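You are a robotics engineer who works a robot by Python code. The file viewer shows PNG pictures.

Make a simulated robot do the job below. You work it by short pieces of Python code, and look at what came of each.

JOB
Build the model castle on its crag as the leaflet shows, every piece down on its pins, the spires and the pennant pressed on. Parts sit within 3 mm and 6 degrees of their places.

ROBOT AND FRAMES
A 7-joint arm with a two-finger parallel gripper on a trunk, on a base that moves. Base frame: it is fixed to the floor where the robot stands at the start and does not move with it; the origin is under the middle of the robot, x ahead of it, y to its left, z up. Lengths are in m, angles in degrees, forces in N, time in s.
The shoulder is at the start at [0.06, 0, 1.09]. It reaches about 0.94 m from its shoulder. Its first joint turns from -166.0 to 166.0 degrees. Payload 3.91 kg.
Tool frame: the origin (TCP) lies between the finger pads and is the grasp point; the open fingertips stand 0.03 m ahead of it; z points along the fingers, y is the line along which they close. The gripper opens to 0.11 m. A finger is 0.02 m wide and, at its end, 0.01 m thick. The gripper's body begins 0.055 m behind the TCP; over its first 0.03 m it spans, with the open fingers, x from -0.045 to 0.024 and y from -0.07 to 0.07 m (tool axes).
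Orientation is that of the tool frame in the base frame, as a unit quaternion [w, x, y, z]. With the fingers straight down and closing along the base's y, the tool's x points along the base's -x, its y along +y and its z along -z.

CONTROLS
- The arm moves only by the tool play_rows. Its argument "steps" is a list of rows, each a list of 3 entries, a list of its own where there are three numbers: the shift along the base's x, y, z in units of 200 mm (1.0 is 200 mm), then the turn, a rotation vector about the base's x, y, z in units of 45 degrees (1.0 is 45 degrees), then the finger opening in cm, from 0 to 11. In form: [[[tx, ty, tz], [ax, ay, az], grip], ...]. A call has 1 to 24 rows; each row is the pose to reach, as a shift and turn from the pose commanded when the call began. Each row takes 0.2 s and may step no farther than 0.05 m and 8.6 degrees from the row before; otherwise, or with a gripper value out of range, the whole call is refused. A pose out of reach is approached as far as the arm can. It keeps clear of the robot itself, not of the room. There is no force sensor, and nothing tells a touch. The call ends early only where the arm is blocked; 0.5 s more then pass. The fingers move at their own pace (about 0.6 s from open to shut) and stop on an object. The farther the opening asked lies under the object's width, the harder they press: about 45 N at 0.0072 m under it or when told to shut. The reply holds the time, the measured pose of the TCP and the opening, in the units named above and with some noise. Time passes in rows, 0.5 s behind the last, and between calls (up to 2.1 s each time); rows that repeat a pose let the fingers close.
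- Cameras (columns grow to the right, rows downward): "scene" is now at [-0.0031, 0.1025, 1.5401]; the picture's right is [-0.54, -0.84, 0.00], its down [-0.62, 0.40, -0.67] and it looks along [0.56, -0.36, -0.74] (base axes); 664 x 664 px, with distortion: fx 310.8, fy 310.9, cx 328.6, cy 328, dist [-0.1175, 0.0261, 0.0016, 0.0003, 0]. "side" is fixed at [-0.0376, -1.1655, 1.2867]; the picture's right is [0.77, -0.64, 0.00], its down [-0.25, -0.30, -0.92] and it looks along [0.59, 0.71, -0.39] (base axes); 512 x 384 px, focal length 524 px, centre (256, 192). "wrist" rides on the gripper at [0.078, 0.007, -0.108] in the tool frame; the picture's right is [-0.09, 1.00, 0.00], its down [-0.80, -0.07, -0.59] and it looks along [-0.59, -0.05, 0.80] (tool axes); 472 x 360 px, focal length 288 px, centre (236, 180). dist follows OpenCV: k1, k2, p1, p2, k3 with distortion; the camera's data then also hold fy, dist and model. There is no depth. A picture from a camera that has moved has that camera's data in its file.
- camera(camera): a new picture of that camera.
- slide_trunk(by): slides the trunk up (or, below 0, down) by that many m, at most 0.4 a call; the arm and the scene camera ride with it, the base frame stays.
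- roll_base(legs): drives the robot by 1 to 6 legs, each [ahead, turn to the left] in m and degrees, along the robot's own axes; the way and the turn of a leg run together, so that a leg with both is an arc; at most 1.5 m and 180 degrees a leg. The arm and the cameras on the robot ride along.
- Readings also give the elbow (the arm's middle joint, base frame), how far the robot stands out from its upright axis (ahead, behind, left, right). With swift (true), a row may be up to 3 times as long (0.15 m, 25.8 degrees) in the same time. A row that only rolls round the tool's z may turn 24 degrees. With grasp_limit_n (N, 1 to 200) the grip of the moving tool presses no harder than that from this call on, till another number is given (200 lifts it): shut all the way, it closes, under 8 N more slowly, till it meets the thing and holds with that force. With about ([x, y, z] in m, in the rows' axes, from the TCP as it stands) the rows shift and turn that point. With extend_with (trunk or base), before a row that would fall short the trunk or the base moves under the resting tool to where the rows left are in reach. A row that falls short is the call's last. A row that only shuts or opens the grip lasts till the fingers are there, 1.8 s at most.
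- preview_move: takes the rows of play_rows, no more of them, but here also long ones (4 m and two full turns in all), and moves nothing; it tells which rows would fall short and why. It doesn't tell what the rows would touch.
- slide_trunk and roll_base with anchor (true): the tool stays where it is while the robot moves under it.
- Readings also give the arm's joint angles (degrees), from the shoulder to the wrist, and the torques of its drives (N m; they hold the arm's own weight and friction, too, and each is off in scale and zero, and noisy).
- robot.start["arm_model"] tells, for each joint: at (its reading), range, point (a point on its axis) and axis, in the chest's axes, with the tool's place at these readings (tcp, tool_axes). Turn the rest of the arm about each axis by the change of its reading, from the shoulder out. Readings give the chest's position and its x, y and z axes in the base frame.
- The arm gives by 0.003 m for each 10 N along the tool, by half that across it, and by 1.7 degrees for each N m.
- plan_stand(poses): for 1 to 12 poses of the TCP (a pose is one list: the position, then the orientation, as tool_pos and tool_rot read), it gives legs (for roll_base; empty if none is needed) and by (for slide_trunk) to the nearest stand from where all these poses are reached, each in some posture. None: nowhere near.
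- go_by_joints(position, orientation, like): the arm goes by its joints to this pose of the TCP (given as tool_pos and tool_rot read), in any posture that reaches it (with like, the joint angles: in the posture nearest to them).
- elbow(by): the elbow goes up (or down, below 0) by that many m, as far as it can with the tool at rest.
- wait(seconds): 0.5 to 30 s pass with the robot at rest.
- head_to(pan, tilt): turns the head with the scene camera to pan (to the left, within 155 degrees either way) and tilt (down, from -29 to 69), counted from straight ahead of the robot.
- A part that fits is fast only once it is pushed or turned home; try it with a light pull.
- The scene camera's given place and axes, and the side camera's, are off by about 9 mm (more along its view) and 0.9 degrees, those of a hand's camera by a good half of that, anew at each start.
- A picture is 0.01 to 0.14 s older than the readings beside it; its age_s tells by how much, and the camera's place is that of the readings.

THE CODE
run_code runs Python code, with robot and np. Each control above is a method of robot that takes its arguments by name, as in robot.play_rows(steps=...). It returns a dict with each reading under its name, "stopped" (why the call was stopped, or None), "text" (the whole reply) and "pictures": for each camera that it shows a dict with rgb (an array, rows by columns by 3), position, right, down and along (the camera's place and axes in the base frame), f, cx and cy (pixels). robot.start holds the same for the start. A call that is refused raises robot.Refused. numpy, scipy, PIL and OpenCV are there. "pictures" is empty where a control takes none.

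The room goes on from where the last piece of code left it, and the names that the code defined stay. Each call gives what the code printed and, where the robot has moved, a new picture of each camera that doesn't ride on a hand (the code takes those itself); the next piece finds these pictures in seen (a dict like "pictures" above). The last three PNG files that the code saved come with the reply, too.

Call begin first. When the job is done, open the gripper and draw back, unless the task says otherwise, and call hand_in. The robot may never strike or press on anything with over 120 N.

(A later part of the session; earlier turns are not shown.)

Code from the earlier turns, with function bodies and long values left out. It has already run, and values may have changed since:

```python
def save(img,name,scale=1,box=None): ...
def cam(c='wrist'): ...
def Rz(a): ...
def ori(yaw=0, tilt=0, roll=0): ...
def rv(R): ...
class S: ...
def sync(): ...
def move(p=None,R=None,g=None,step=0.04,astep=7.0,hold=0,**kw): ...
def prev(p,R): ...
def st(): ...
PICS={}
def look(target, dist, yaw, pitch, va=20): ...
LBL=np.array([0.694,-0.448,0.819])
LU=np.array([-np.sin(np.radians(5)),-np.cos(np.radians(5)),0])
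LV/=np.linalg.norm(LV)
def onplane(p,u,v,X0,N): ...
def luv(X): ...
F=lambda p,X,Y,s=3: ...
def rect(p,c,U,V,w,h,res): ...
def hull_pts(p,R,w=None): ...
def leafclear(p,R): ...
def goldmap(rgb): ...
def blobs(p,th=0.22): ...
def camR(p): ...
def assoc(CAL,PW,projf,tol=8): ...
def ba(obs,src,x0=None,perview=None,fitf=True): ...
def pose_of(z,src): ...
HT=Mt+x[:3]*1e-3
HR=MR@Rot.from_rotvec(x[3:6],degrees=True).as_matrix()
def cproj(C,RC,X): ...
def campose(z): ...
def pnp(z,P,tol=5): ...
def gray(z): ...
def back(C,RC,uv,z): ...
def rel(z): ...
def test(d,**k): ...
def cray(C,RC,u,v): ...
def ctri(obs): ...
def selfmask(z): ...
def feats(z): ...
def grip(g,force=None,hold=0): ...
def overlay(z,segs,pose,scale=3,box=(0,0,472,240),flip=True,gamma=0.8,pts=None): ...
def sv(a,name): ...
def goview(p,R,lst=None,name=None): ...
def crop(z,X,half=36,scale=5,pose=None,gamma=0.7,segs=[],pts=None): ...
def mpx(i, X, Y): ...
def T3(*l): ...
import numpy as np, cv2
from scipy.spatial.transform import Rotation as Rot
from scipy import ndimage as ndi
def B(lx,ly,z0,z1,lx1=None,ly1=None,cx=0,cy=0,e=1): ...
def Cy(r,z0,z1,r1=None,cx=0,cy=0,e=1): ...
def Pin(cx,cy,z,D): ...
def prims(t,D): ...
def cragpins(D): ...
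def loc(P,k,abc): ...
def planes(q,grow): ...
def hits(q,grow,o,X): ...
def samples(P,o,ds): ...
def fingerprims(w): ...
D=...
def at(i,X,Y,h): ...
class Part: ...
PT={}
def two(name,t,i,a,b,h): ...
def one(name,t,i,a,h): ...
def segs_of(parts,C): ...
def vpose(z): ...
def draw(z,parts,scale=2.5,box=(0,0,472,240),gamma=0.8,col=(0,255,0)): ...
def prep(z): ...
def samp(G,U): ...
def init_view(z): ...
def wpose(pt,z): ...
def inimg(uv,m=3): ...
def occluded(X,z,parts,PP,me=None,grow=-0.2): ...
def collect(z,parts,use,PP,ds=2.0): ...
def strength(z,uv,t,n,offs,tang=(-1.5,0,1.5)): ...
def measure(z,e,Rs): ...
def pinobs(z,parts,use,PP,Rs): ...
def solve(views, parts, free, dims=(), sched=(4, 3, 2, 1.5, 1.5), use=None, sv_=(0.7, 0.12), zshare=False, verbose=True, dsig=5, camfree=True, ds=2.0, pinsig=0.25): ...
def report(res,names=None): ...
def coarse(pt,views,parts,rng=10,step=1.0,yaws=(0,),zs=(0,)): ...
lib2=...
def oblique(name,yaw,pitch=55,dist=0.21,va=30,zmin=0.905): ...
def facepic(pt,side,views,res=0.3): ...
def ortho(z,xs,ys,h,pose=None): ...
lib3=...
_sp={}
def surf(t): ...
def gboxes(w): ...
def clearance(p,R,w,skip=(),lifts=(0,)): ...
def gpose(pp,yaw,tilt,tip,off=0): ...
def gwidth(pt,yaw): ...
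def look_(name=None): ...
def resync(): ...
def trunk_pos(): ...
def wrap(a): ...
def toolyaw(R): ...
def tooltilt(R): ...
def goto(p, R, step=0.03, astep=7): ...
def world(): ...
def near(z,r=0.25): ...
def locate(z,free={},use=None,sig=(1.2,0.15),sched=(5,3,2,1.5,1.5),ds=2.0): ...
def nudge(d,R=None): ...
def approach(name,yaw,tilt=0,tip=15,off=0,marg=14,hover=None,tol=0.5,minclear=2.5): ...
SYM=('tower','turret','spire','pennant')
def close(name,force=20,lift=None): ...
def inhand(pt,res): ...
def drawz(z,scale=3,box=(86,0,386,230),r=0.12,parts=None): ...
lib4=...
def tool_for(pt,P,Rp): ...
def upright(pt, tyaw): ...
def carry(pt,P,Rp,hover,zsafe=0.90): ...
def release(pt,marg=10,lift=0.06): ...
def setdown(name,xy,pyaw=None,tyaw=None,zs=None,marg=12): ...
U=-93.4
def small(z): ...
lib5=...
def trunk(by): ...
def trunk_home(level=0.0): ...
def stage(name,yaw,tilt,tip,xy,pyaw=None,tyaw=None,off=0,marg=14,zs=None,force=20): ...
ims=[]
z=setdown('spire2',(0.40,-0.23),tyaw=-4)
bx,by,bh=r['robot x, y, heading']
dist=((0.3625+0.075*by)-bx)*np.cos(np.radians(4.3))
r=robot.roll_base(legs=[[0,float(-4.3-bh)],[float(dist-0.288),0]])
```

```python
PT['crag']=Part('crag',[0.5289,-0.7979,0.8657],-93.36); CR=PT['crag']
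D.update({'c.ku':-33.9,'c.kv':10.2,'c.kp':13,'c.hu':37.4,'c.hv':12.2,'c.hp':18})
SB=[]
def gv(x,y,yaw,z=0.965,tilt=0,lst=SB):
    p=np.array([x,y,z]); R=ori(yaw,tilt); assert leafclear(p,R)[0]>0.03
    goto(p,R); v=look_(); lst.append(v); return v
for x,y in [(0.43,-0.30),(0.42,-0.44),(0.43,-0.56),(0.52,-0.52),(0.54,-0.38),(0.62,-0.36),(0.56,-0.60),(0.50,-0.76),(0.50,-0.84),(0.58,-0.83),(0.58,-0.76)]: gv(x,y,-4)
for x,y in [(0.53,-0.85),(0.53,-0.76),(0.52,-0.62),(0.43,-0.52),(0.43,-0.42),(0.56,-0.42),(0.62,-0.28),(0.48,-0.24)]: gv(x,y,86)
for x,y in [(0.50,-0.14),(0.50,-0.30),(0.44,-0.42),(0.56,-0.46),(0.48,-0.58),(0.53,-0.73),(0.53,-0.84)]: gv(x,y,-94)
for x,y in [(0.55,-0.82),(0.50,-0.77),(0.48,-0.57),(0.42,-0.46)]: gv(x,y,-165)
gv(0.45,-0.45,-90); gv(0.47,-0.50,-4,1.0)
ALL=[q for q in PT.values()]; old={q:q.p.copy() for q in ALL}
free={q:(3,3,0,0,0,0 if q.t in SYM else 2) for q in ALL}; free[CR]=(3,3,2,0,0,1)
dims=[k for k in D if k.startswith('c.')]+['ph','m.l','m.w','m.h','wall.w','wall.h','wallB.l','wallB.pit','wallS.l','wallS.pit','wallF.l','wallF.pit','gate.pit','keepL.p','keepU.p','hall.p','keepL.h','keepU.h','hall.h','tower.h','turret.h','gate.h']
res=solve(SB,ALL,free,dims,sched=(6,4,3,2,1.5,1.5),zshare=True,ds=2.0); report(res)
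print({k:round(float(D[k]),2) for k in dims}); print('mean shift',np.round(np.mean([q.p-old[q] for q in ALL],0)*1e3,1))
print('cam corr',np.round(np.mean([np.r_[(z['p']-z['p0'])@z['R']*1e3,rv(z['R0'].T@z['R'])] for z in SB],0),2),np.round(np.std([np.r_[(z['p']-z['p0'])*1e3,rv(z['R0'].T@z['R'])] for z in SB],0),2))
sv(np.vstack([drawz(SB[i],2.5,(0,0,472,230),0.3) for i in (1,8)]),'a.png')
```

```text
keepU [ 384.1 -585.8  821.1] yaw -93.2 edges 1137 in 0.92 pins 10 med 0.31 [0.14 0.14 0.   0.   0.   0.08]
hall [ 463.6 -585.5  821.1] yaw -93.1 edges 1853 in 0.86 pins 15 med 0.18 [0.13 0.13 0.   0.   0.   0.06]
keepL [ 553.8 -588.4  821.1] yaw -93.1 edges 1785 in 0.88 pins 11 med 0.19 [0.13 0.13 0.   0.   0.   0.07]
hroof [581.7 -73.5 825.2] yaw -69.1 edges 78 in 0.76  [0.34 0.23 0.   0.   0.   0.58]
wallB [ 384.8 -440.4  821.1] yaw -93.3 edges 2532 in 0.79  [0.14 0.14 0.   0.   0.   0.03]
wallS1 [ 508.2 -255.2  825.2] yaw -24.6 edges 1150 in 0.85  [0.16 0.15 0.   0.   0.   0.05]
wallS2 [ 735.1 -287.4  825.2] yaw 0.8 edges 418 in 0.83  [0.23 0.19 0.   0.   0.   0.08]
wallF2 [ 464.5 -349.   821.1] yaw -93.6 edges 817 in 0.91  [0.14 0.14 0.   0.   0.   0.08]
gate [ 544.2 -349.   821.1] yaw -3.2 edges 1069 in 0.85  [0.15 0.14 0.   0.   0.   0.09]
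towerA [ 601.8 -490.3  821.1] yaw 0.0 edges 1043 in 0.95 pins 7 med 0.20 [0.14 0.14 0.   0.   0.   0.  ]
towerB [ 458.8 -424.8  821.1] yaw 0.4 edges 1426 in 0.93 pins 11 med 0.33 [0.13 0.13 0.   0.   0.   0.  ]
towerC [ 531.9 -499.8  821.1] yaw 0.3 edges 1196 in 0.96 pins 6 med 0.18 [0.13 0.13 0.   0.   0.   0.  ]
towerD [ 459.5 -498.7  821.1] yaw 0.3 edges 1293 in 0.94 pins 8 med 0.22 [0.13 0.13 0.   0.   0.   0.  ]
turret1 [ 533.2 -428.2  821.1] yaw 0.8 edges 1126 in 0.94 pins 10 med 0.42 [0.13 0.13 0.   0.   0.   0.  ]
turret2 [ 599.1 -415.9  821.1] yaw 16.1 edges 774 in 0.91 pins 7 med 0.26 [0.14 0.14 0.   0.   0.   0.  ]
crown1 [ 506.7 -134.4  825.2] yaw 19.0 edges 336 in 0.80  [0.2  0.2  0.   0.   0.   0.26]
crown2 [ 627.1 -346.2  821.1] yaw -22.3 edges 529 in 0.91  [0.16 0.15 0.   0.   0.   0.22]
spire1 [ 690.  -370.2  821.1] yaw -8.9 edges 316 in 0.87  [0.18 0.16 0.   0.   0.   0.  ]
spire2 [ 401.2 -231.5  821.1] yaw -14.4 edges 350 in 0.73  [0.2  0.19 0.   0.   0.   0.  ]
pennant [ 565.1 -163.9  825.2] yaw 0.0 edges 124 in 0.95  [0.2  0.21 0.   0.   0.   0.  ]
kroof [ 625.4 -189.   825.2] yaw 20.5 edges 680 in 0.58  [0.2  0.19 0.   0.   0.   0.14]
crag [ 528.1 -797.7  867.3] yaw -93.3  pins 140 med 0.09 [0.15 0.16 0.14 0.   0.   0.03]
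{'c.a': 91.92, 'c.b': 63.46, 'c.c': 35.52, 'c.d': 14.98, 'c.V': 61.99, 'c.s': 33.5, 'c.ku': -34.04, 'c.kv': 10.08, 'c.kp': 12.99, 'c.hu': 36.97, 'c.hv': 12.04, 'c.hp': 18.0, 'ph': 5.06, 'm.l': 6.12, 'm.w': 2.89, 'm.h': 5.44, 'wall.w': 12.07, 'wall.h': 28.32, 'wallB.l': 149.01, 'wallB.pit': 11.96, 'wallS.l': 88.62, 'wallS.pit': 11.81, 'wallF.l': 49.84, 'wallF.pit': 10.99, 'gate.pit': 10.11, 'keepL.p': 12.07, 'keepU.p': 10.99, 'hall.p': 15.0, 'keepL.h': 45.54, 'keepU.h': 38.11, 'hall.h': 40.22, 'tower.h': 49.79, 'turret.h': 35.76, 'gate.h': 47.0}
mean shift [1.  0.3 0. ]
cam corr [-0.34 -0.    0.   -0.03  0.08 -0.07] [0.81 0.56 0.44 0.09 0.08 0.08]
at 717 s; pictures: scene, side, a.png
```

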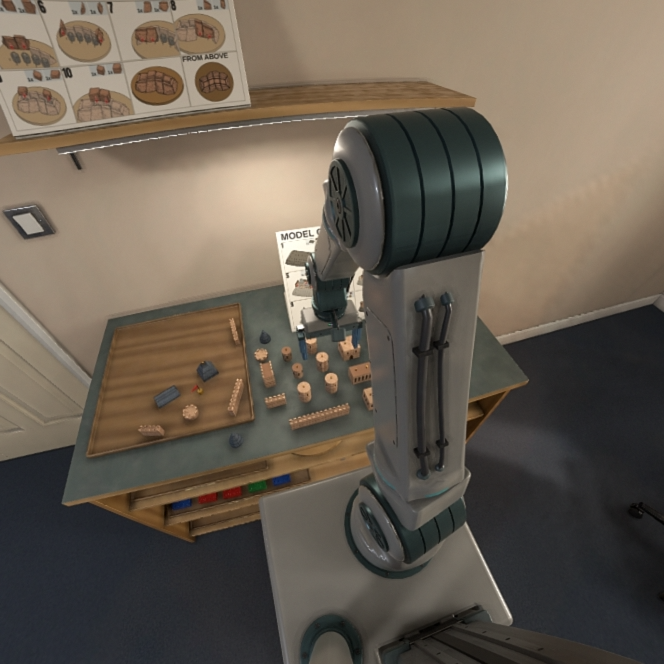

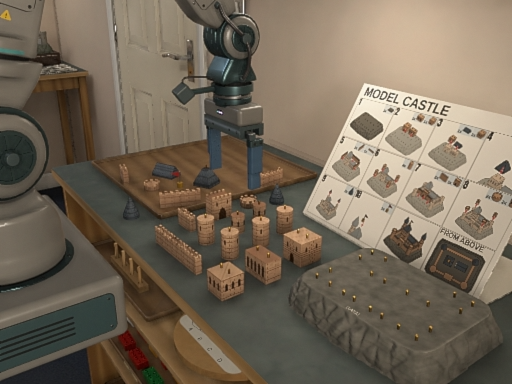

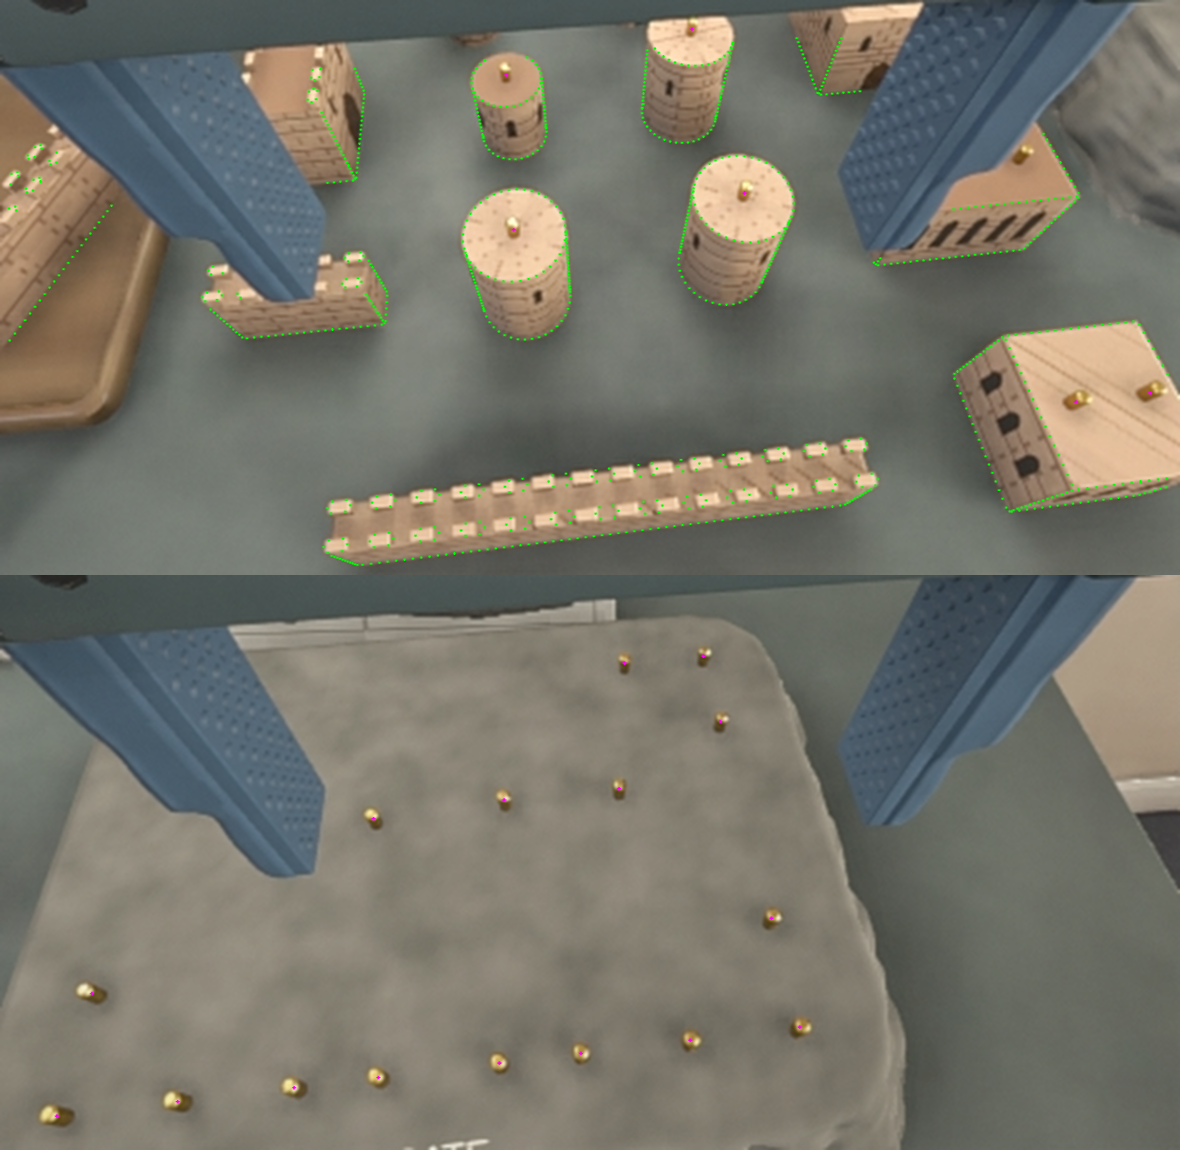

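```python
xs=np.arange(0.45,0.60,0.0006); ys=np.arange(-0.90,-0.70,0.0006); out=[]
vs=[z for z in SB if z['p'][1]<-0.7]
pm=np.ones((len(xs),len(ys)),bool)
for u,v in cragpins(D):
    X=CR.p+CR.R@[u*1e-3,v*1e-3,0]; pm&=np.hypot(xs[:,None]-X[0],ys[None]-X[1])>0.012
for h in np.arange(0.863,0.8701,0.001):
    L=[]
    for z in vs:
        g,ok=ortho(z,xs,ys,h); ok=ndi.binary_erosion(ok,iterations=9)&pm; L.append((np.log(ndi.gaussian_filter(g,1.5)+1)-np.log(ndi.gaussian_filter(g,5)+1),ok))
    cs=[np.corrcoef(np.clip(L[a][0][m],-.04,.04),np.clip(L[b][0][m],-.04,.04))[0,1] for a in range(len(L)) for b in range(a) for m in [L[a][1]&L[b][1]] if m.sum()>4000]
    out.append((round(float(h),3),round(float(np.mean(cs)),4)))
print(out)
ims=[]
for (i,j),(x,y) in [((1,1),(0.40,0.40)),((1,3),(0.16,0.33)),((1,3),(0.36,0.33))]:
    c=LBL+0.019*np.array([-0.86035301,0.07527114,0.50411005])+LU*(0.07+0.1*j)+LV*(0.22-0.087*i)
    ims.append(rect(PICS[f'cell{i}{j}'],c+LU*x*0.108+LV*y*0.09,LU,LV,0.024,0.024,0.00006))
c=LBL+0.019*np.array([-0.86035301,0.07527114,0.50411005])+LU*0.27+LV*(0.22-0.174)
big=rect(PICS['cell22'],c+LV*0.004,LU,LV,0.09,0.072,0.000075)
ims=[im[:399,:399] for im in ims]; top=np.hstack(ims); sv(np.vstack([top,big[:,:top.shape[1]]]),'a.png')
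```

```text
[(0.863, 0.797), (0.864, 0.8878), (0.865, 0.9433), (0.866, 0.951), (0.867, 0.9094), (0.868, 0.8295), (0.869, 0.728), (0.87, 0.6195)]
at 717 s; pictures: a.png
```

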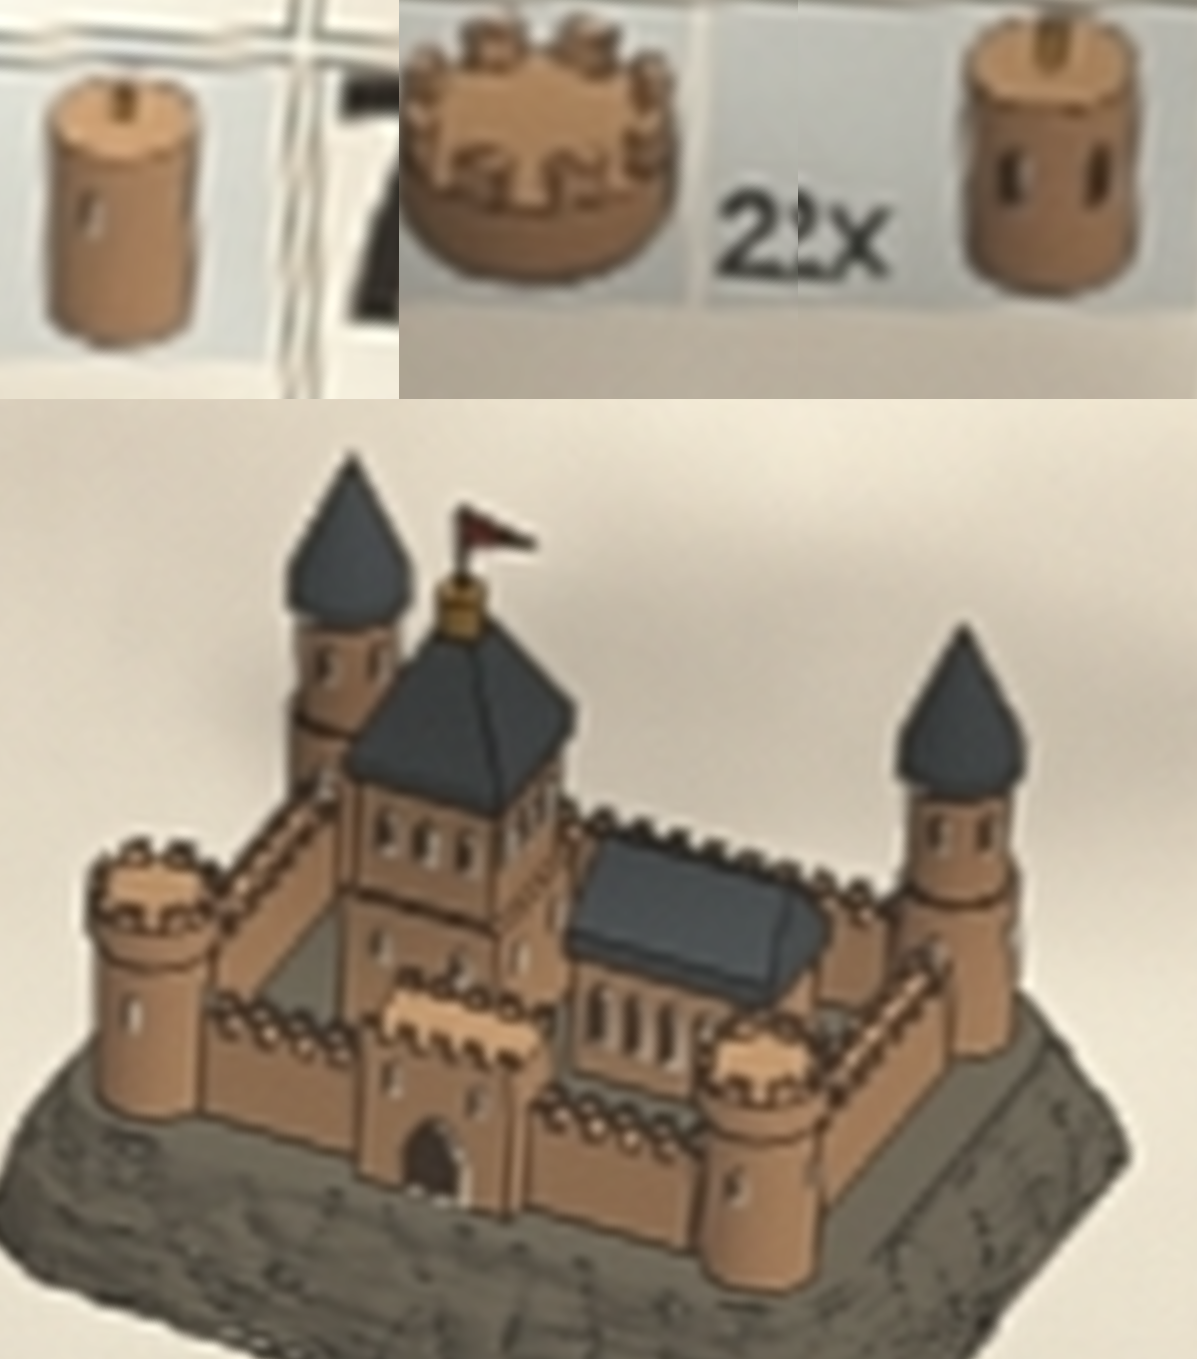

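```python
D.update({'c.a':92,'c.b':63.5,'c.c':35.5,'c.d':15,'c.V':62,'c.s':33.5,'c.ku':-34,'c.kv':10,'c.kp':13,'c.hu':37,'c.hv':12,'c.hp':18,'ph':8,'keepL.p':12,'keepU.p':11,'hall.p':15,'keepL.h':45.8,'keepU.h':38,'hall.h':40,'tower.h':49.9,'turret.h':35.9,'wallS.l':89,'wallF.l':50,'wallB.l':149})
CR.p[2]=0.8657; _sp.clear(); ZTAB=0.8211; ZTRAY=0.8252
def PZ(t): return 0.513 if t in('crag','kroof') else 0.32
lib2=lib2.replace("a=np.array([[0,0,D['pz']]])","a=np.array([[0,0,PZ(pt.t)]])"); exec(lib2); open('lib2.py','w').write(lib2)
lib3=lib3.replace("np.tile([0,0,D['pz']],(len(k),1))","np.tile([0,0,PZ(q.t)],(len(k),1))"); exec(lib3); exec(lib4); exec(lib5); ZTAB=0.8211; ZTRAY=0.8252
PT['wallF1'].p[:2]+=[0.0016,0]
lib6=r'''
BUILT=[]
def cpos(u,v,h=0): return CR.p+CR.R@np.array([u,v,h])*1e-3
def ccoord(P): return (P-CR.p)@CR.R*1e3
def check_crag():
    a=cam('side')['rgb'].astype(float); 
    def reg(x): return cv2.GaussianBlur(x[300:380,290:510].mean(2).astype(np.float32),(0,0),1)
    sh,resp=cv2.phaseCorrelate(reg(CRREF),reg(a),cv2.createHanningWindow((220,80),cv2.CV_32F))
    ok=np.hypot(*sh)<0.7 and resp>0.25
    if not ok: print(' CRAG CHECK',np.round(sh,2),round(resp,2))
    return ok
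def herr(pt,z,P,Rp):
    p,R=wpose(pt,z); er=rv(Rp@R.T)
    if pt.t in SYM and not getattr(pt,'useyaw',False):
        er=np.degrees(np.cross(R[:,2],[0,0,1]))
    return (P-p)*1e3,er
def hloc(pt,z,sched=(4,2.5,1.5,1.5),hs=None,only=None):
    # camera against crag and built parts, and the held part against the camera
    if hasattr(pt,'hand0'): pt.p,pt.R=pt.hand0[0].copy(),pt.hand0[1].copy()
    use=[CR]+[q for q in (BUILT if only is None else only)]+[pt]
    return locate(z,{pt:hs or (0.5,0.4,0.4,0.2,0.3,0 if pt.t in SYM else 0.4)},use=use,sched=sched,ds=1.5)
def errsd(res,pt,z):
    p,R=wpose(pt,z); r=(p-z['p'])*1e3*np.pi/180; J=np.zeros((3,len(res['sd']))); J[:,:3]=np.eye(3); J[:,3:6]=-np.array([[0,-r[2],r[1]],[r[2],0,-r[0]],[-r[1],r[0],0]]); J[:,6:9]=z['R']
    return np.sqrt(np.diag(J@res['Cv']@J.T))
def servo(pt,P,Rp,h,tol=0.3,ytol=None,ttol=0.45,n=30,only=None):
    half=surf(pt.t)[:,0].max()*1e3; ytol=ytol or min(0.8,np.degrees(0.2/half)); offs=[]; roffs=[]; H=[]; S.rng=getattr(S,'rng',np.random.default_rng(0))
    for it in range(n):
        z=look_(); res=hloc(pt,z,only=only); e,er=herr(pt,z,P+[0,0,h],Rp); H.append(np.r_[e,er]); tl=tol*(1+0.5*max(0,it-14)/15)
        if np.hypot(*e[:2])<tl and abs(er[2])<ytol*tl/tol and np.abs(er[:2]).max()<ttol: break
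        if it==n-1: raise RuntimeError('servo did not settle')
        Rg=Rot.from_rotvec(er,degrees=True).as_matrix()@z['R']; pg=P+[0,0,h]-Rg@pt.p
        offs.append(pg-z['p']+S.cp); roffs.append(Rg@z['R'].T@S.cR)
        k=max(1,len(offs)-1) if np.abs(H[0][:3]).max()>2.5 else len(offs)
        cp=np.mean(offs[-k:],0); cR=Rot.from_matrix(roffs[-k:]).mean().as_matrix()
        if np.linalg.norm(cp-S.cp)<0.0009: cp[2]=S.cp[2]+0.001*(1 if cp[2]>=S.cp[2] else -1)
        move(cp,cR,hold=1)
    q=res['stat'].get((CR,'p'),[]); ne=sum(len(v) for (a,b),v in res['stat'].items() if b=='e' and a is not pt)
    print(f' servo h={h*1e3:.0f} tries {it+1} e',np.round(e,2),'rot',np.round(er,2),'sd',errsd(res,pt,z).round(2),'pins',len(q)//2,'edges',ne,'hand',np.round((pt.p-pt.grasp0[0])*1e3,2),np.round(rv(pt.R@pt.grasp0[1].T),2)); S.z=z; S.e=e
    return z
def lower(pt,P,Rp,h,only=None,hs=None,quiet=False):
    z=S.z; dz=(P[2]+h)-wpose(pt,z)[0][2]; t0=S.tq.copy(); trunk(dz); z=look_(); res=hloc(pt,z,only=only,hs=hs); e,er=herr(pt,z,P,Rp); S.z=z; S.e=e; S.er=er
    if not quiet: print(f' lower to {h*1e3:.1f}: e',np.round(e,2),'rot',np.round(er,2),'sd',errsd(res,pt,z).round(2),'slip',np.round((pt.p-pt.hand0[0])*1e3,2),np.round(rv(pt.R@pt.hand0[1].T),1),'dtq',np.round(S.tq-t0,1)[[1,3]])
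    return z
def hover_at(name,P,Rp,h,zsafe=None):
    pt=PT[name]; assert check_crag()
    top=max([0.885]+[q.p[2]+surf(q.t)[:,2].max() for q in BUILT]); p,R=tool_for(pt,P,Rp)
    c=clearance(p,R,S.w+0.006,lifts=np.arange(0,h+0.01,0.005)); print(' place clear',c,'leaflet',round(leafclear(p,R)[0],3)); assert c[0]>1.5 and leafclear(p,R)[0]>0.012
    pt.hand0=(pt.p.copy(),pt.R.copy()); carry(pt,P,Rp,max(h,0.012)+0.012,zsafe or top+0.02)
    z=look_(); hloc(pt,z,sched=(7,4,2.5,1.5)); e,er=herr(pt,z,P+[0,0,h],Rp); print(' arrive',np.round(e,1),np.round(er,2)); assert np.abs(e[:2]).max()<6
    Rg=Rot.from_rotvec(er,degrees=True).as_matrix()@z['R']; move(S.cp+(P+[0,0,h]-Rg@pt.p)-z['p'],Rg@z['R'].T@S.cR,hold=2)
    return z
'''
open('lib6.py','w').write(lib6); exec(lib6)
CRREF=seen['side']['rgb'].astype(float)
approach('keepL',PT['keepL'].yaw+90,0,22); z=close('keepL',20,0.07); 
KP=cpos(-34,10); KR=CR.R.copy()
hover_at('keepL',KP,KR,0.045); z=servo(PT['keepL'],KP,KR,0.045); sv(drawz(z),'a.png')
```

```text
keepL clear (27.8, 'towerC', 'finger') open 62.2 hover 44
 aligned 2 [ 0.44  0.45 -1.31] [ 0.14 -0.04 -0.13]
keepL [ 553.8 -588.6  821.1] yaw -92.9 edges 168 in 0.96 pins 2 med 0.47 [0.11 0.1  0.   0.   0.   0.16]
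 down [0.11 0.39 0.37] [ 0.11 -0.03 -0.13]
 width 0.0476 model 0.0484
 in hand [ 0.12  0.03 51.29] moved [ 0.23  0.03 -0.35] [0.14 0.09 0.3 ] w 0.0476 edges 138 0.74
 place clear (126.9, 'hall', 'tip') leaflet 0.115
 arrive [  1.8  -0.1 -12. ] [ 0.05 -0.19 -0.03]
 servo h=45 tries 9 e [-0.15 -0.25 -0.18] rot [-0.11  0.27  0.14] sd [0.15 0.17 0.26] pins 8 edges 0 hand [ 0.27  0.04 -0.5 ] [0.19 0.06 0.33]
at 734 s; pictures: scene, side, a.png
```

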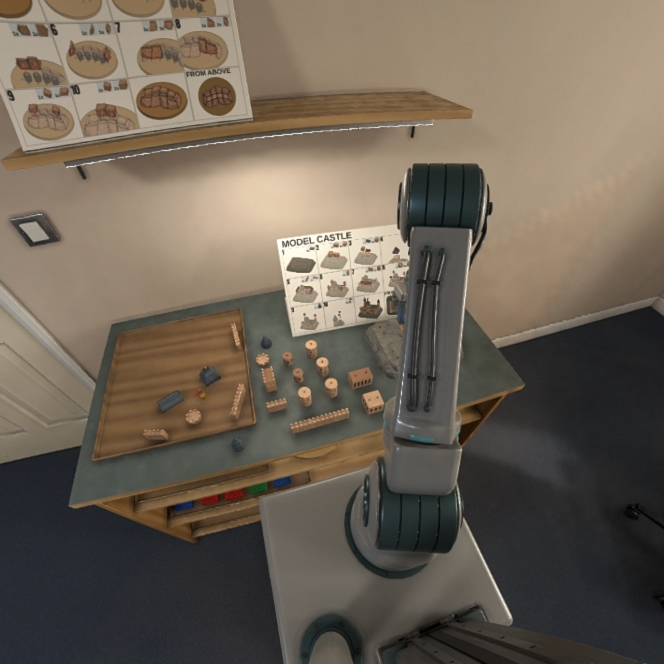

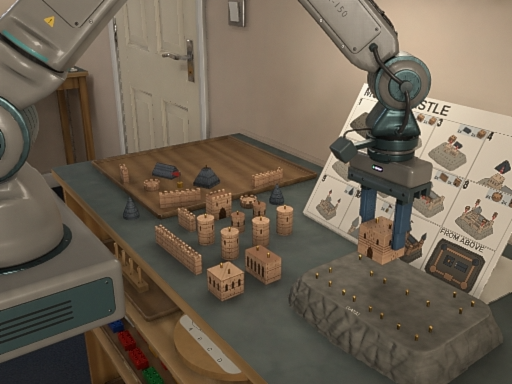

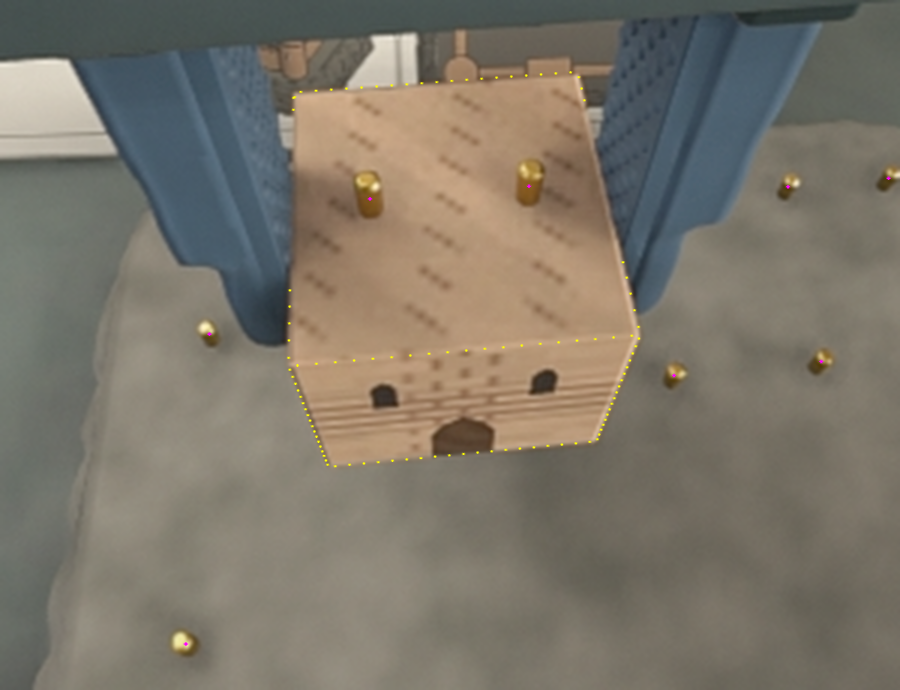

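```python
pt=PT['keepL']; pt.hand0=(pt.p.copy(),pt.R.copy())
lower(pt,KP,KR,0.011)
if np.hypot(*S.e[:2])>0.45: servo(pt,KP,KR,0.011)
HS=(1,0.4,2,0.3,2,0.5)
for h in (0.007,0.004,0.0015):
    z=lower(pt,KP,KR,h,hs=HS)
    if abs(-S.e[2]-h*1e3)>1.5: print('held up'); break
sv(drawz(z),'a.png')
```

```text
lower to 11.0: e [ -0.17   0.06 -10.39] rot [ 0.21 -0.33 -0.18] sd [0.12 0.13 0.25] slip [-0.23 -0.31  0.77] [ 0.   0.5 -0.1] dtq [0. 0.]
 lower to 7.0: e [-0.45 -0.04 -6.17] rot [ 0.25 -0.59 -0.11] sd [0.12 0.14 0.25] slip [-0.2  -0.34  0.96] [ 0.1  0.8 -0. ] dtq [0.2 0.4]
 lower to 4.0: e [-0.49  0.04 -4.78] rot [ 0.2  -0.53 -0.14] sd [0.12 0.13 0.25] slip [-0.2  -0.32  0.96] [ 0.1  0.7 -0.1] dtq [ 0.1 -0.5]
 lower to 1.5: e [ 0.1   0.03 -0.95] rot [ 0.07 -0.62 -0.06] sd [0.12 0.13 0.25] slip [-0.23 -0.32  1.02] [0.  0.7 0. ] dtq [-0.8  0.8]
at 737 s; pictures: scene, side, a.png
```

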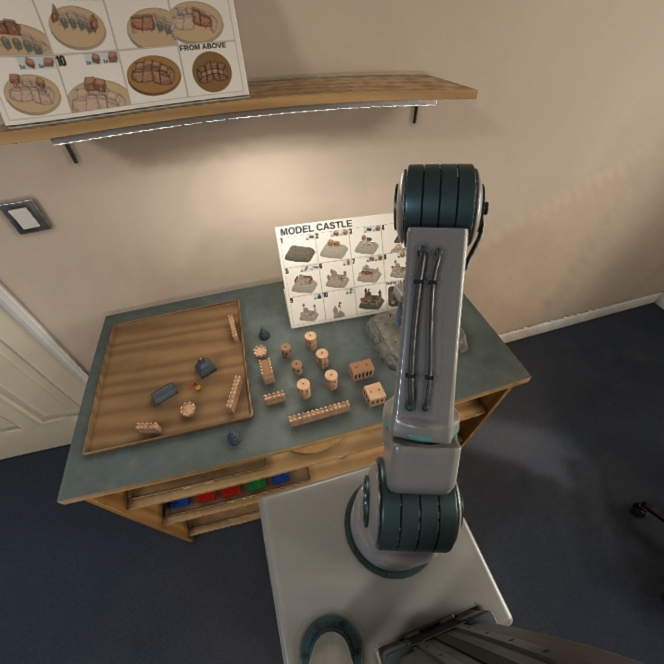

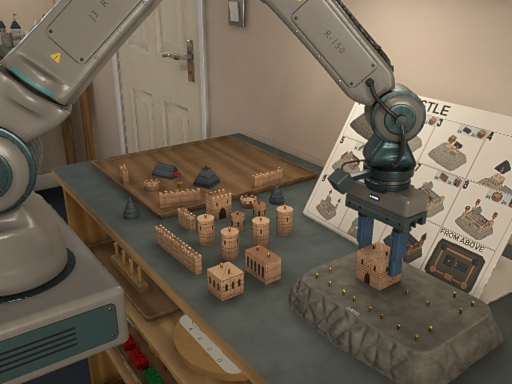

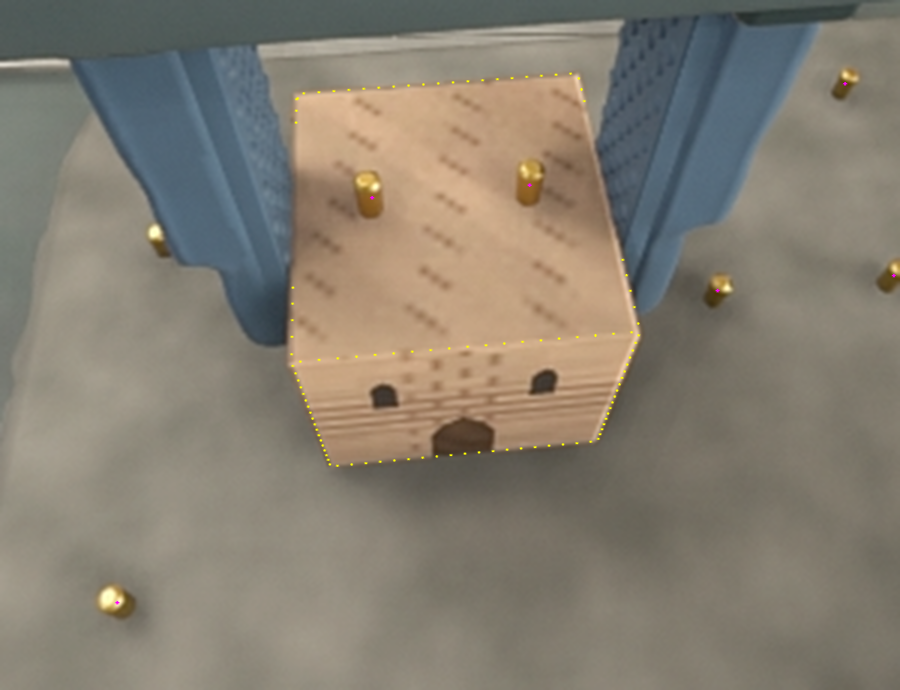

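```python
lib7=r'''
def partmask(pt,z,erode=3):
    C,RC=vpose(z); p,R=wpose(pt,z); uv=cproj(C,RC,p+surf(pt.t)[::3]@R.T); m=np.zeros((360,472),np.uint8)
    cv2.fillConvexPoly(m,cv2.convexHull(uv.round().astype(np.int32)),255)
    for q in fingerprims(z['w']):
        A=np.array([(a,b,c) for a in(-1,1) for b in(-1,1) for c in(0,1)],float); X=loc(np.array([q],float),np.zeros(8,int),A)*1e-3
        if pt.t not in ('keepL','keepU','hall','gate','tower','turret','crown','kroof','hroof'): cv2.fillConvexPoly(m,cv2.convexHull(cproj(HT,HR,X).round().astype(np.int32)),0)
    m[205:]=0
    return cv2.erode(m,np.ones((2*erode+1,)*2,np.uint8))
def hp(z):
    g=np.log(gray(z).astype(np.float32)+8); return np.clip(128+300*(cv2.GaussianBlur(g,(0,0),0.7)-cv2.GaussianBlur(g,(0,0),3)),0,255).astype(np.uint8)
def flow(pt,za,zb):
    m=partmask(pt,za,2 if pt.t.startswith('wall') or pt.t=='pennant' else 4); f=cv2.goodFeaturesToTrack(hp(za),40,0.05,4,mask=m)
    if f is None: return np.zeros(2),0.
    g,s,_=cv2.calcOpticalFlowPyrLK(hp(za),hp(zb),f,None,winSize=(9,9),maxLevel=1); d=(g-f)[s[:,0]==1,0]
    return np.median(d,0).round(2),round(float(np.percentile(np.linalg.norm(d,axis=1),75)),2)
def hloc(pt,z,sched=(4,2.5,1.5,1.5),hs=None,only=None):
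    if hasattr(pt,'hand0'): pt.p,pt.R=pt.hand0[0].copy(),pt.hand0[1].copy()
    use=[CR]+[q for q in (BUILT if only is None else only)]+[pt]
    return locate(z,{pt:hs or (0.12,0.08,0.08,0.04,0.06,0 if pt.t in SYM else 0.06)},use=use,sched=sched,ds=1.5)
def close(name,force=20,lift=None):
    pt=PT[name]; z=S.pre; w0=gwidth(pt,S.gyaw); grip(0,force,hold=2); print(' width',S.w,'model',round(w0,4))
    assert abs(S.w-w0)<0.004,'width'
    pt.p,pt.R=(pt.p-z['p'])@z['R'],z['R'].T@pt.R; pt.held=True; S.y0=pt.p[1]; pt.p[1]=0
    if pt.t not in SYM+('crown',):   # the pads square the part up
        k=np.abs(pt.R[1]).argmax(); a=pt.R[:,k]*np.sign(pt.R[1,k]); pt.R=Rot.from_rotvec(np.cross(a,[0,1,0])).as_matrix()@pt.R
    else: pt.R=Rot.from_rotvec([np.arcsin(pt.R[1,2])*(-1 if pt.R[2,2]<0 else 1),0,0]).as_matrix()@pt.R
    pt.grasp0=(pt.p.copy(),pt.R.copy())
    if hasattr(pt,'hand0'): del pt.hand0
    trunk(0.005); trunk((lift or S.hover)-0.005)
    z=look_(); z['w']=S.w; res=locate(z,{pt:(0.6,0.15,0.25,0.1,0.25,0.15 if pt.t!='crown' else 1)},sched=(3,2,1.5,1.5),ds=1.5); inhand(pt,res); print(' flow since open',flow(pt,z,S.pre),'y0',round(S.y0*1e3,2)); pt.zref=z; return z
def lower(pt,P,Rp,h,only=None,hs=None,quiet=False):
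    z=S.z; dz=(P[2]+h)-wpose(pt,z)[0][2]; t0=S.tq.copy(); trunk(dz); z=look_(); res=hloc(pt,z,only=only,hs=hs); e,er=herr(pt,z,P,Rp); S.z=z; S.e=e; S.er=er
    S.fl=flow(pt,pt.zref,z); S.dtq=(S.tq-t0)[[1,3]]
    if not quiet: print(f' lower to {h*1e3:.1f}: e',np.round(e,2),'rot',np.round(er,2),'slip px',*S.fl,'dtq',np.round(S.dtq,1))
    return z
def insert(pt,P,Rp,only=None,reservo=True,first=0.011):
    lower(pt,P,Rp,first,only)
    if np.hypot(*S.e[:2])>0.5 and reservo: servo(pt,P,Rp,first,only=only)
    for h in (0.006,0.003):
        z=lower(pt,P,Rp,h,only)
        if -S.e[2]-h*1e3>1.6 or S.fl[1]>1.5: print(' HELD UP'); return False
    z=lower(pt,P,Rp,-0.0012,only)
    return -S.e[2]<1.0 and S.fl[1]<3
def letgo(name,P,Rp,marg=6,lift=0.05):
    pt=PT[name]; yw=wpose(pt,S.z)[1]; pt.held=False; pt.p=np.array(P); pt.R=Rz(np.degrees(np.arctan2(yw[1,0],yw[0,0])))
    grip(round(min(S.w*100+marg/10+0.05,11),2),hold=2); trunk(0.004); trunk(0.010); z1=look_(); trunk(lift-0.014); z=look_()
    for q in (z1,z): q['sig']=(1.2,0.15)
    al=near(z,0.33); res=solve([z1,z],al,{pt:(1,1,1,0.3,0.3,0 if pt.t in SYM else 1)},use=[CR]+BUILT+[pt],sched=(4,2.5,1.5,1.5),ds=1.5)
    print(' placed',name,'off (u,v,z) mm',np.round((pt.p-P)@CR.R*1e3,2),'rot',np.round(rv(pt.R@Rp.T),2)); report(res,[name])
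    pt.seen=(pt.p.copy(),pt.R.copy()); pt.goal=(np.array(P),Rp.copy())
    if abs(pt.p[2]-P[2])<0.0012: pt.p[2]=P[2]; pt.R=Rz(pt.yaw)
    BUILT.append(pt); S.z=z; return z
def away(h=0.04):
    z=look_(); top=max([0.885]+[q.p[2]+surf(q.t)[:,2].max() for q in BUILT]); goto(z['p0']+[0,0,max(h,top+0.05-z['p0'][2])],z['R0']); trunk_home()
'''
open('lib7.py','w').write(lib7); exec(lib7)
pt.zref=S.z
z=lower(pt,KP,KR,-0.0012)
z=letgo('keepL',KP,KR); sv(drawz(z),'a.png')
```

```text
lower to -1.2: e [ 0.13 -0.31 -0.33] rot [ 0.26 -0.   -0.08] slip px [ 0.   -0.01] 0.05 dtq [ 1.  -0.4]
 placed keepL off (u,v,z) mm [ 0.01  0.06 -0.73] rot [-0.16 -0.12  0.09]
keepL [ 540.1 -764.3  865. ] yaw -93.2 edges 443 in 0.94 pins 4 med 0.90 [0.09 0.11 0.2  0.14 0.13 0.11]
at 741 s; pictures: scene, side, a.png
```

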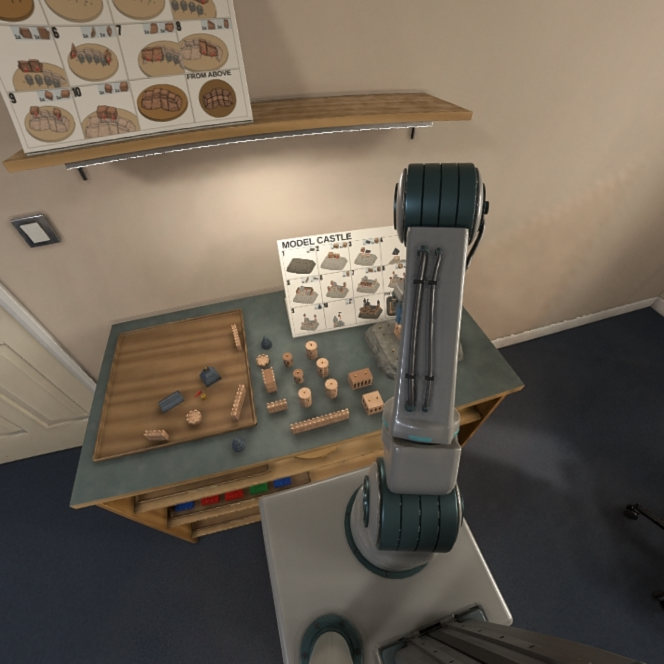

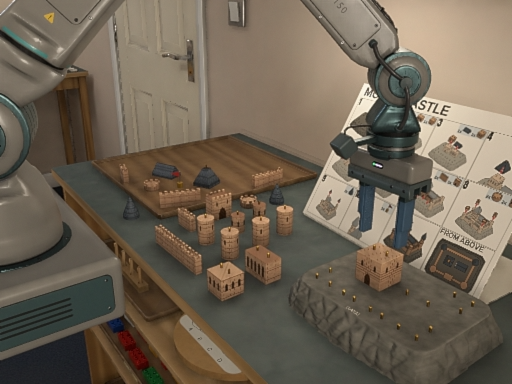

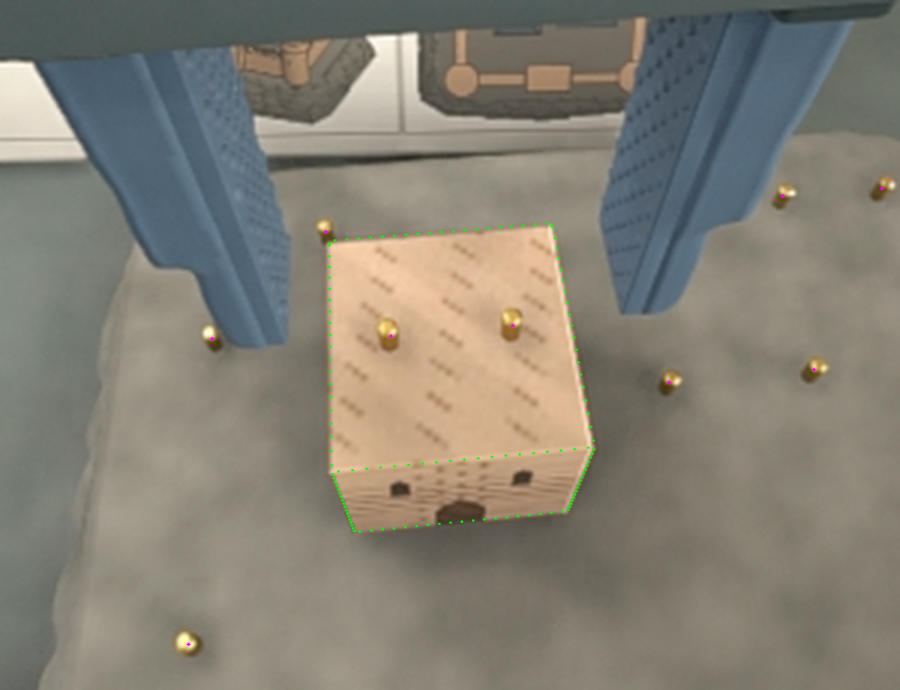

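```python
z=S.z; PP={q.t:np.array(prims(q.t,D),float) for q in near(z,0.33)}
e=collect(z,near(z,0.33),[PT['keepL']],PP,1.5)[0]; offs=np.arange(-4,4.01,0.25)
import PIL.ImageDraw as ID_
W=np.full((440,1200,3),255,np.uint8); ids=[i for i in np.unique(e['ID']) if (e['ID']==i).sum()>8]
for j,i in enumerate(ids[:8]):
    m=e['ID']==i; c=e['uv'].mean(0); sg=np.sign(((e['uv'][m]-c)*e['n'][m]).sum()); U=e['uv'][m][:,None]+sg*offs[None,:,None]*e['n'][m][:,None]
    pr=samp(z['rgb'].astype(float),U).mean(0); x0,y0=(j%4)*300,(j//4)*220
    ch=(pr[:,0]-pr[:,1])/(pr.sum(1)+40)*700
    for v,col in [(pr[:,0],(255,0,0)),(pr[:,1],(0,160,0)),(pr[:,2],(0,0,255)),(ch*2,(0,0,0))]:
        cv2.polylines(W,[np.c_[x0+150+offs*35,y0+215-v*0.8].astype(np.int32)],False,col,1,cv2.LINE_AA)
    for t in range(-4,5): cv2.line(W,(x0+150+t*35,y0),(x0+150+t*35,y0+215),(120,120,120) if t==0 else (225,225,225),1)
    cv2.putText(W,str(e['a'][m].mean(0).round(1)),(x0+10,y0+12),0,0.4,(0,0,0),1)
sv(W,'a.png'); save(z['rgb'][::-1,::-1],'b.png',9,(180,195,290,300))
```

```text
at 741 s; pictures: a.png, b.png
```

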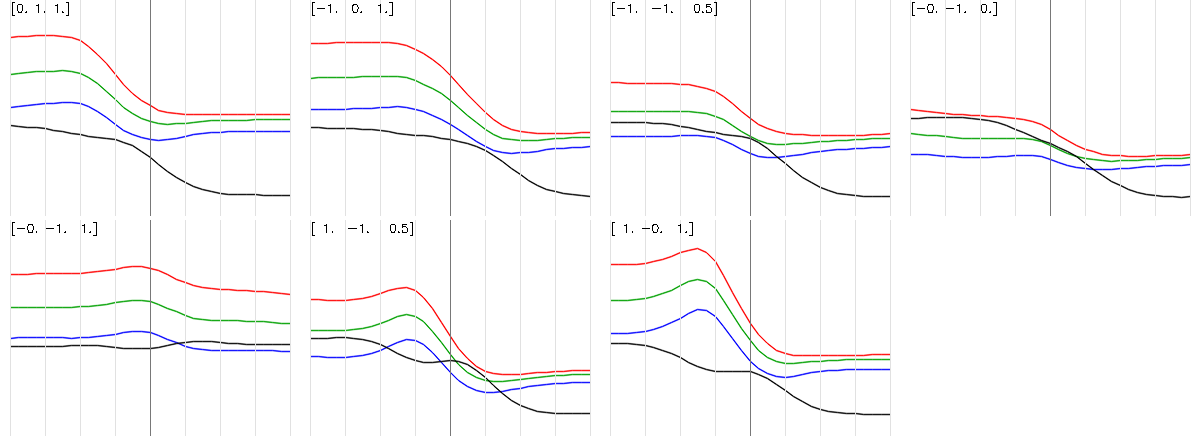

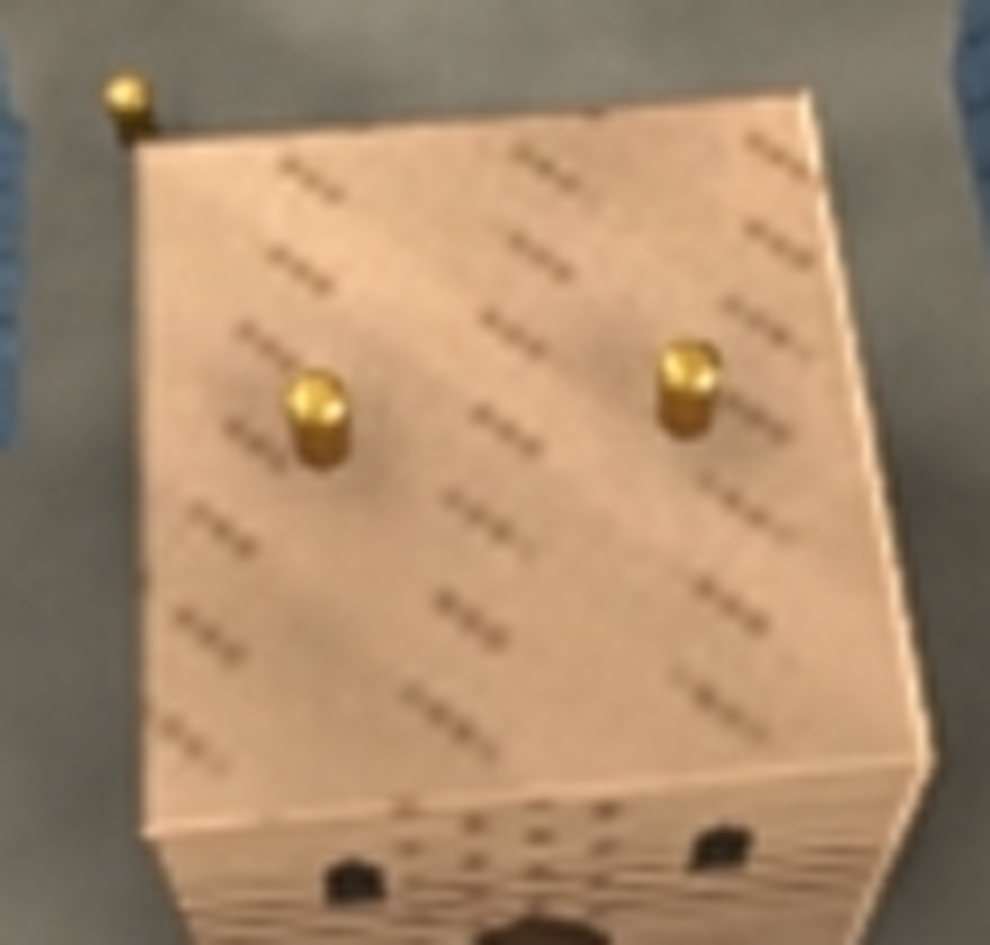

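```python
lib8=r'''
def nearest_R(pt,Rp,tyaw,fold=2):
    # of the equivalent part orientations, the one that gives the wanted tool yaw
    c=[Rz(360/fold*k)@Rp for k in range(fold)]
    return min(c,key=lambda R:abs(wrap(toolyaw(R@pt.R.T)-tyaw)))
def fetch(name,yaw,tilt,tip,off=0,marg=14,force=20,lift=0.06):
    approach(name,yaw,tilt,tip,off,marg); return close(name,force,lift)
def views(P,yaws,parts,dist=0.2,pitch=28,va=26,extra=[],fr=None):
    top=max([0.885]+[q.p[2]+surf(q.t)[:,2].max() for q in BUILT]); vs=list(extra); S.g=11
    for yw in yaws:
        d=dist
        while True:
            p,R=look(P,d,yw,pitch,va)
            if hull_pts(p,R,0.11)[:,2].min()>top+0.015: break
            d+=0.005
        assert leafclear(p,R)[0]>0.02
        goto(p,R); vs.append(look_())
    for q in vs: q['sig']=(1.0,0.15)
    res=solve(vs,near(vs[-1],0.33),{q:fr or (0.7,0.7,0.3,0.15,0.15,0 if q.t in SYM else 1) for q in parts},use=[CR]+BUILT,sched=(3,2,1.5,1.5),ds=1.5)
    for n,q in PT.items():
        if q in parts:
            print(' ',n,'off',np.round((q.p-q.goal[0])@CR.R*1e3,2),'rot',np.round(rv(q.R@q.goal[1].T),2),'pin res',np.round(np.median(res['stat'].get((q,'p'),[np.nan])),2))
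    return vs
'''
open('lib8.py','w').write(lib8); exec(lib8)
away()
pt=PT['hall']; fetch('hall',pt.yaw+180,0,20)
P=cpos(37,12); Rp=nearest_R(pt,CR.R,86)
hover_at('hall',P,Rp,0.015); z=servo(pt,P,Rp,0.015); a=drawz(z,2)
ok=insert(pt,P,Rp); print(ok); sv(np.hstack([a,drawz(S.z,2)]),'a.png')
```

```text
hall clear (21.1, 'keepU', 'finger') open 45.9 hover 50
 aligned 4 [ 0.27  0.27 -0.72] [-0.14  0.23  0.  ]
hall [ 463.4 -585.5  821.1] yaw -93.2 edges 150 in 0.94 pins 2 med 0.42 [0.09 0.09 0.   0.   0.   0.13]
 down [ 0.17 -0.6  -0.24] [-0.01  0.24 -0.01]
 width 0.0317 model 0.0319
 in hand [ 0.53  0.24 50.18] moved [-0.08  0.24 -0.06] [-0.06 -0.02  0.15] w 0.0317 edges 151 0.94
 flow since open (array([-0.85, -0.08], dtype=float32), 1.02) y0 0.02
 place clear (35.9, 'keepL', 'finger') leaflet 0.095
 arrive [  1.3   1.  -11.6] [ 0.1  -0.36  0.02]
 servo h=15 tries 2 e [-0.06 -0.18  0.02] rot [0.   0.08 0.  ] sd [0.08 0.08 0.18] pins 8 edges 13 hand [-0.07  0.29 -0.03] [-0.07 -0.02  0.15]
 lower to 11.0: e [ -0.22   0.01 -12.28] rot [0.04 0.22 0.04] slip px [0.03 0.04] 0.52 dtq [1.1 0.4]
 lower to 6.0: e [-0.26 -0.13 -5.24] rot [-0.05  0.23  0.07] slip px [0.04 0.04] 0.57 dtq [-0.6 -0.4]
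 lower to 3.0: e [-0.26 -0.09 -2.84] rot [-0.01  0.21  0.06] slip px [0.02 0.07] 0.55 dtq [-0.5 -0.1]
 lower to -1.2: e [-0.31  0.13 -0.23] rot [-0.03  0.18  0.03] slip px [0.06 0.15] 0.61 dtq [0.7 1. ]
True
at 765 s; pictures: scene, side, a.png
```

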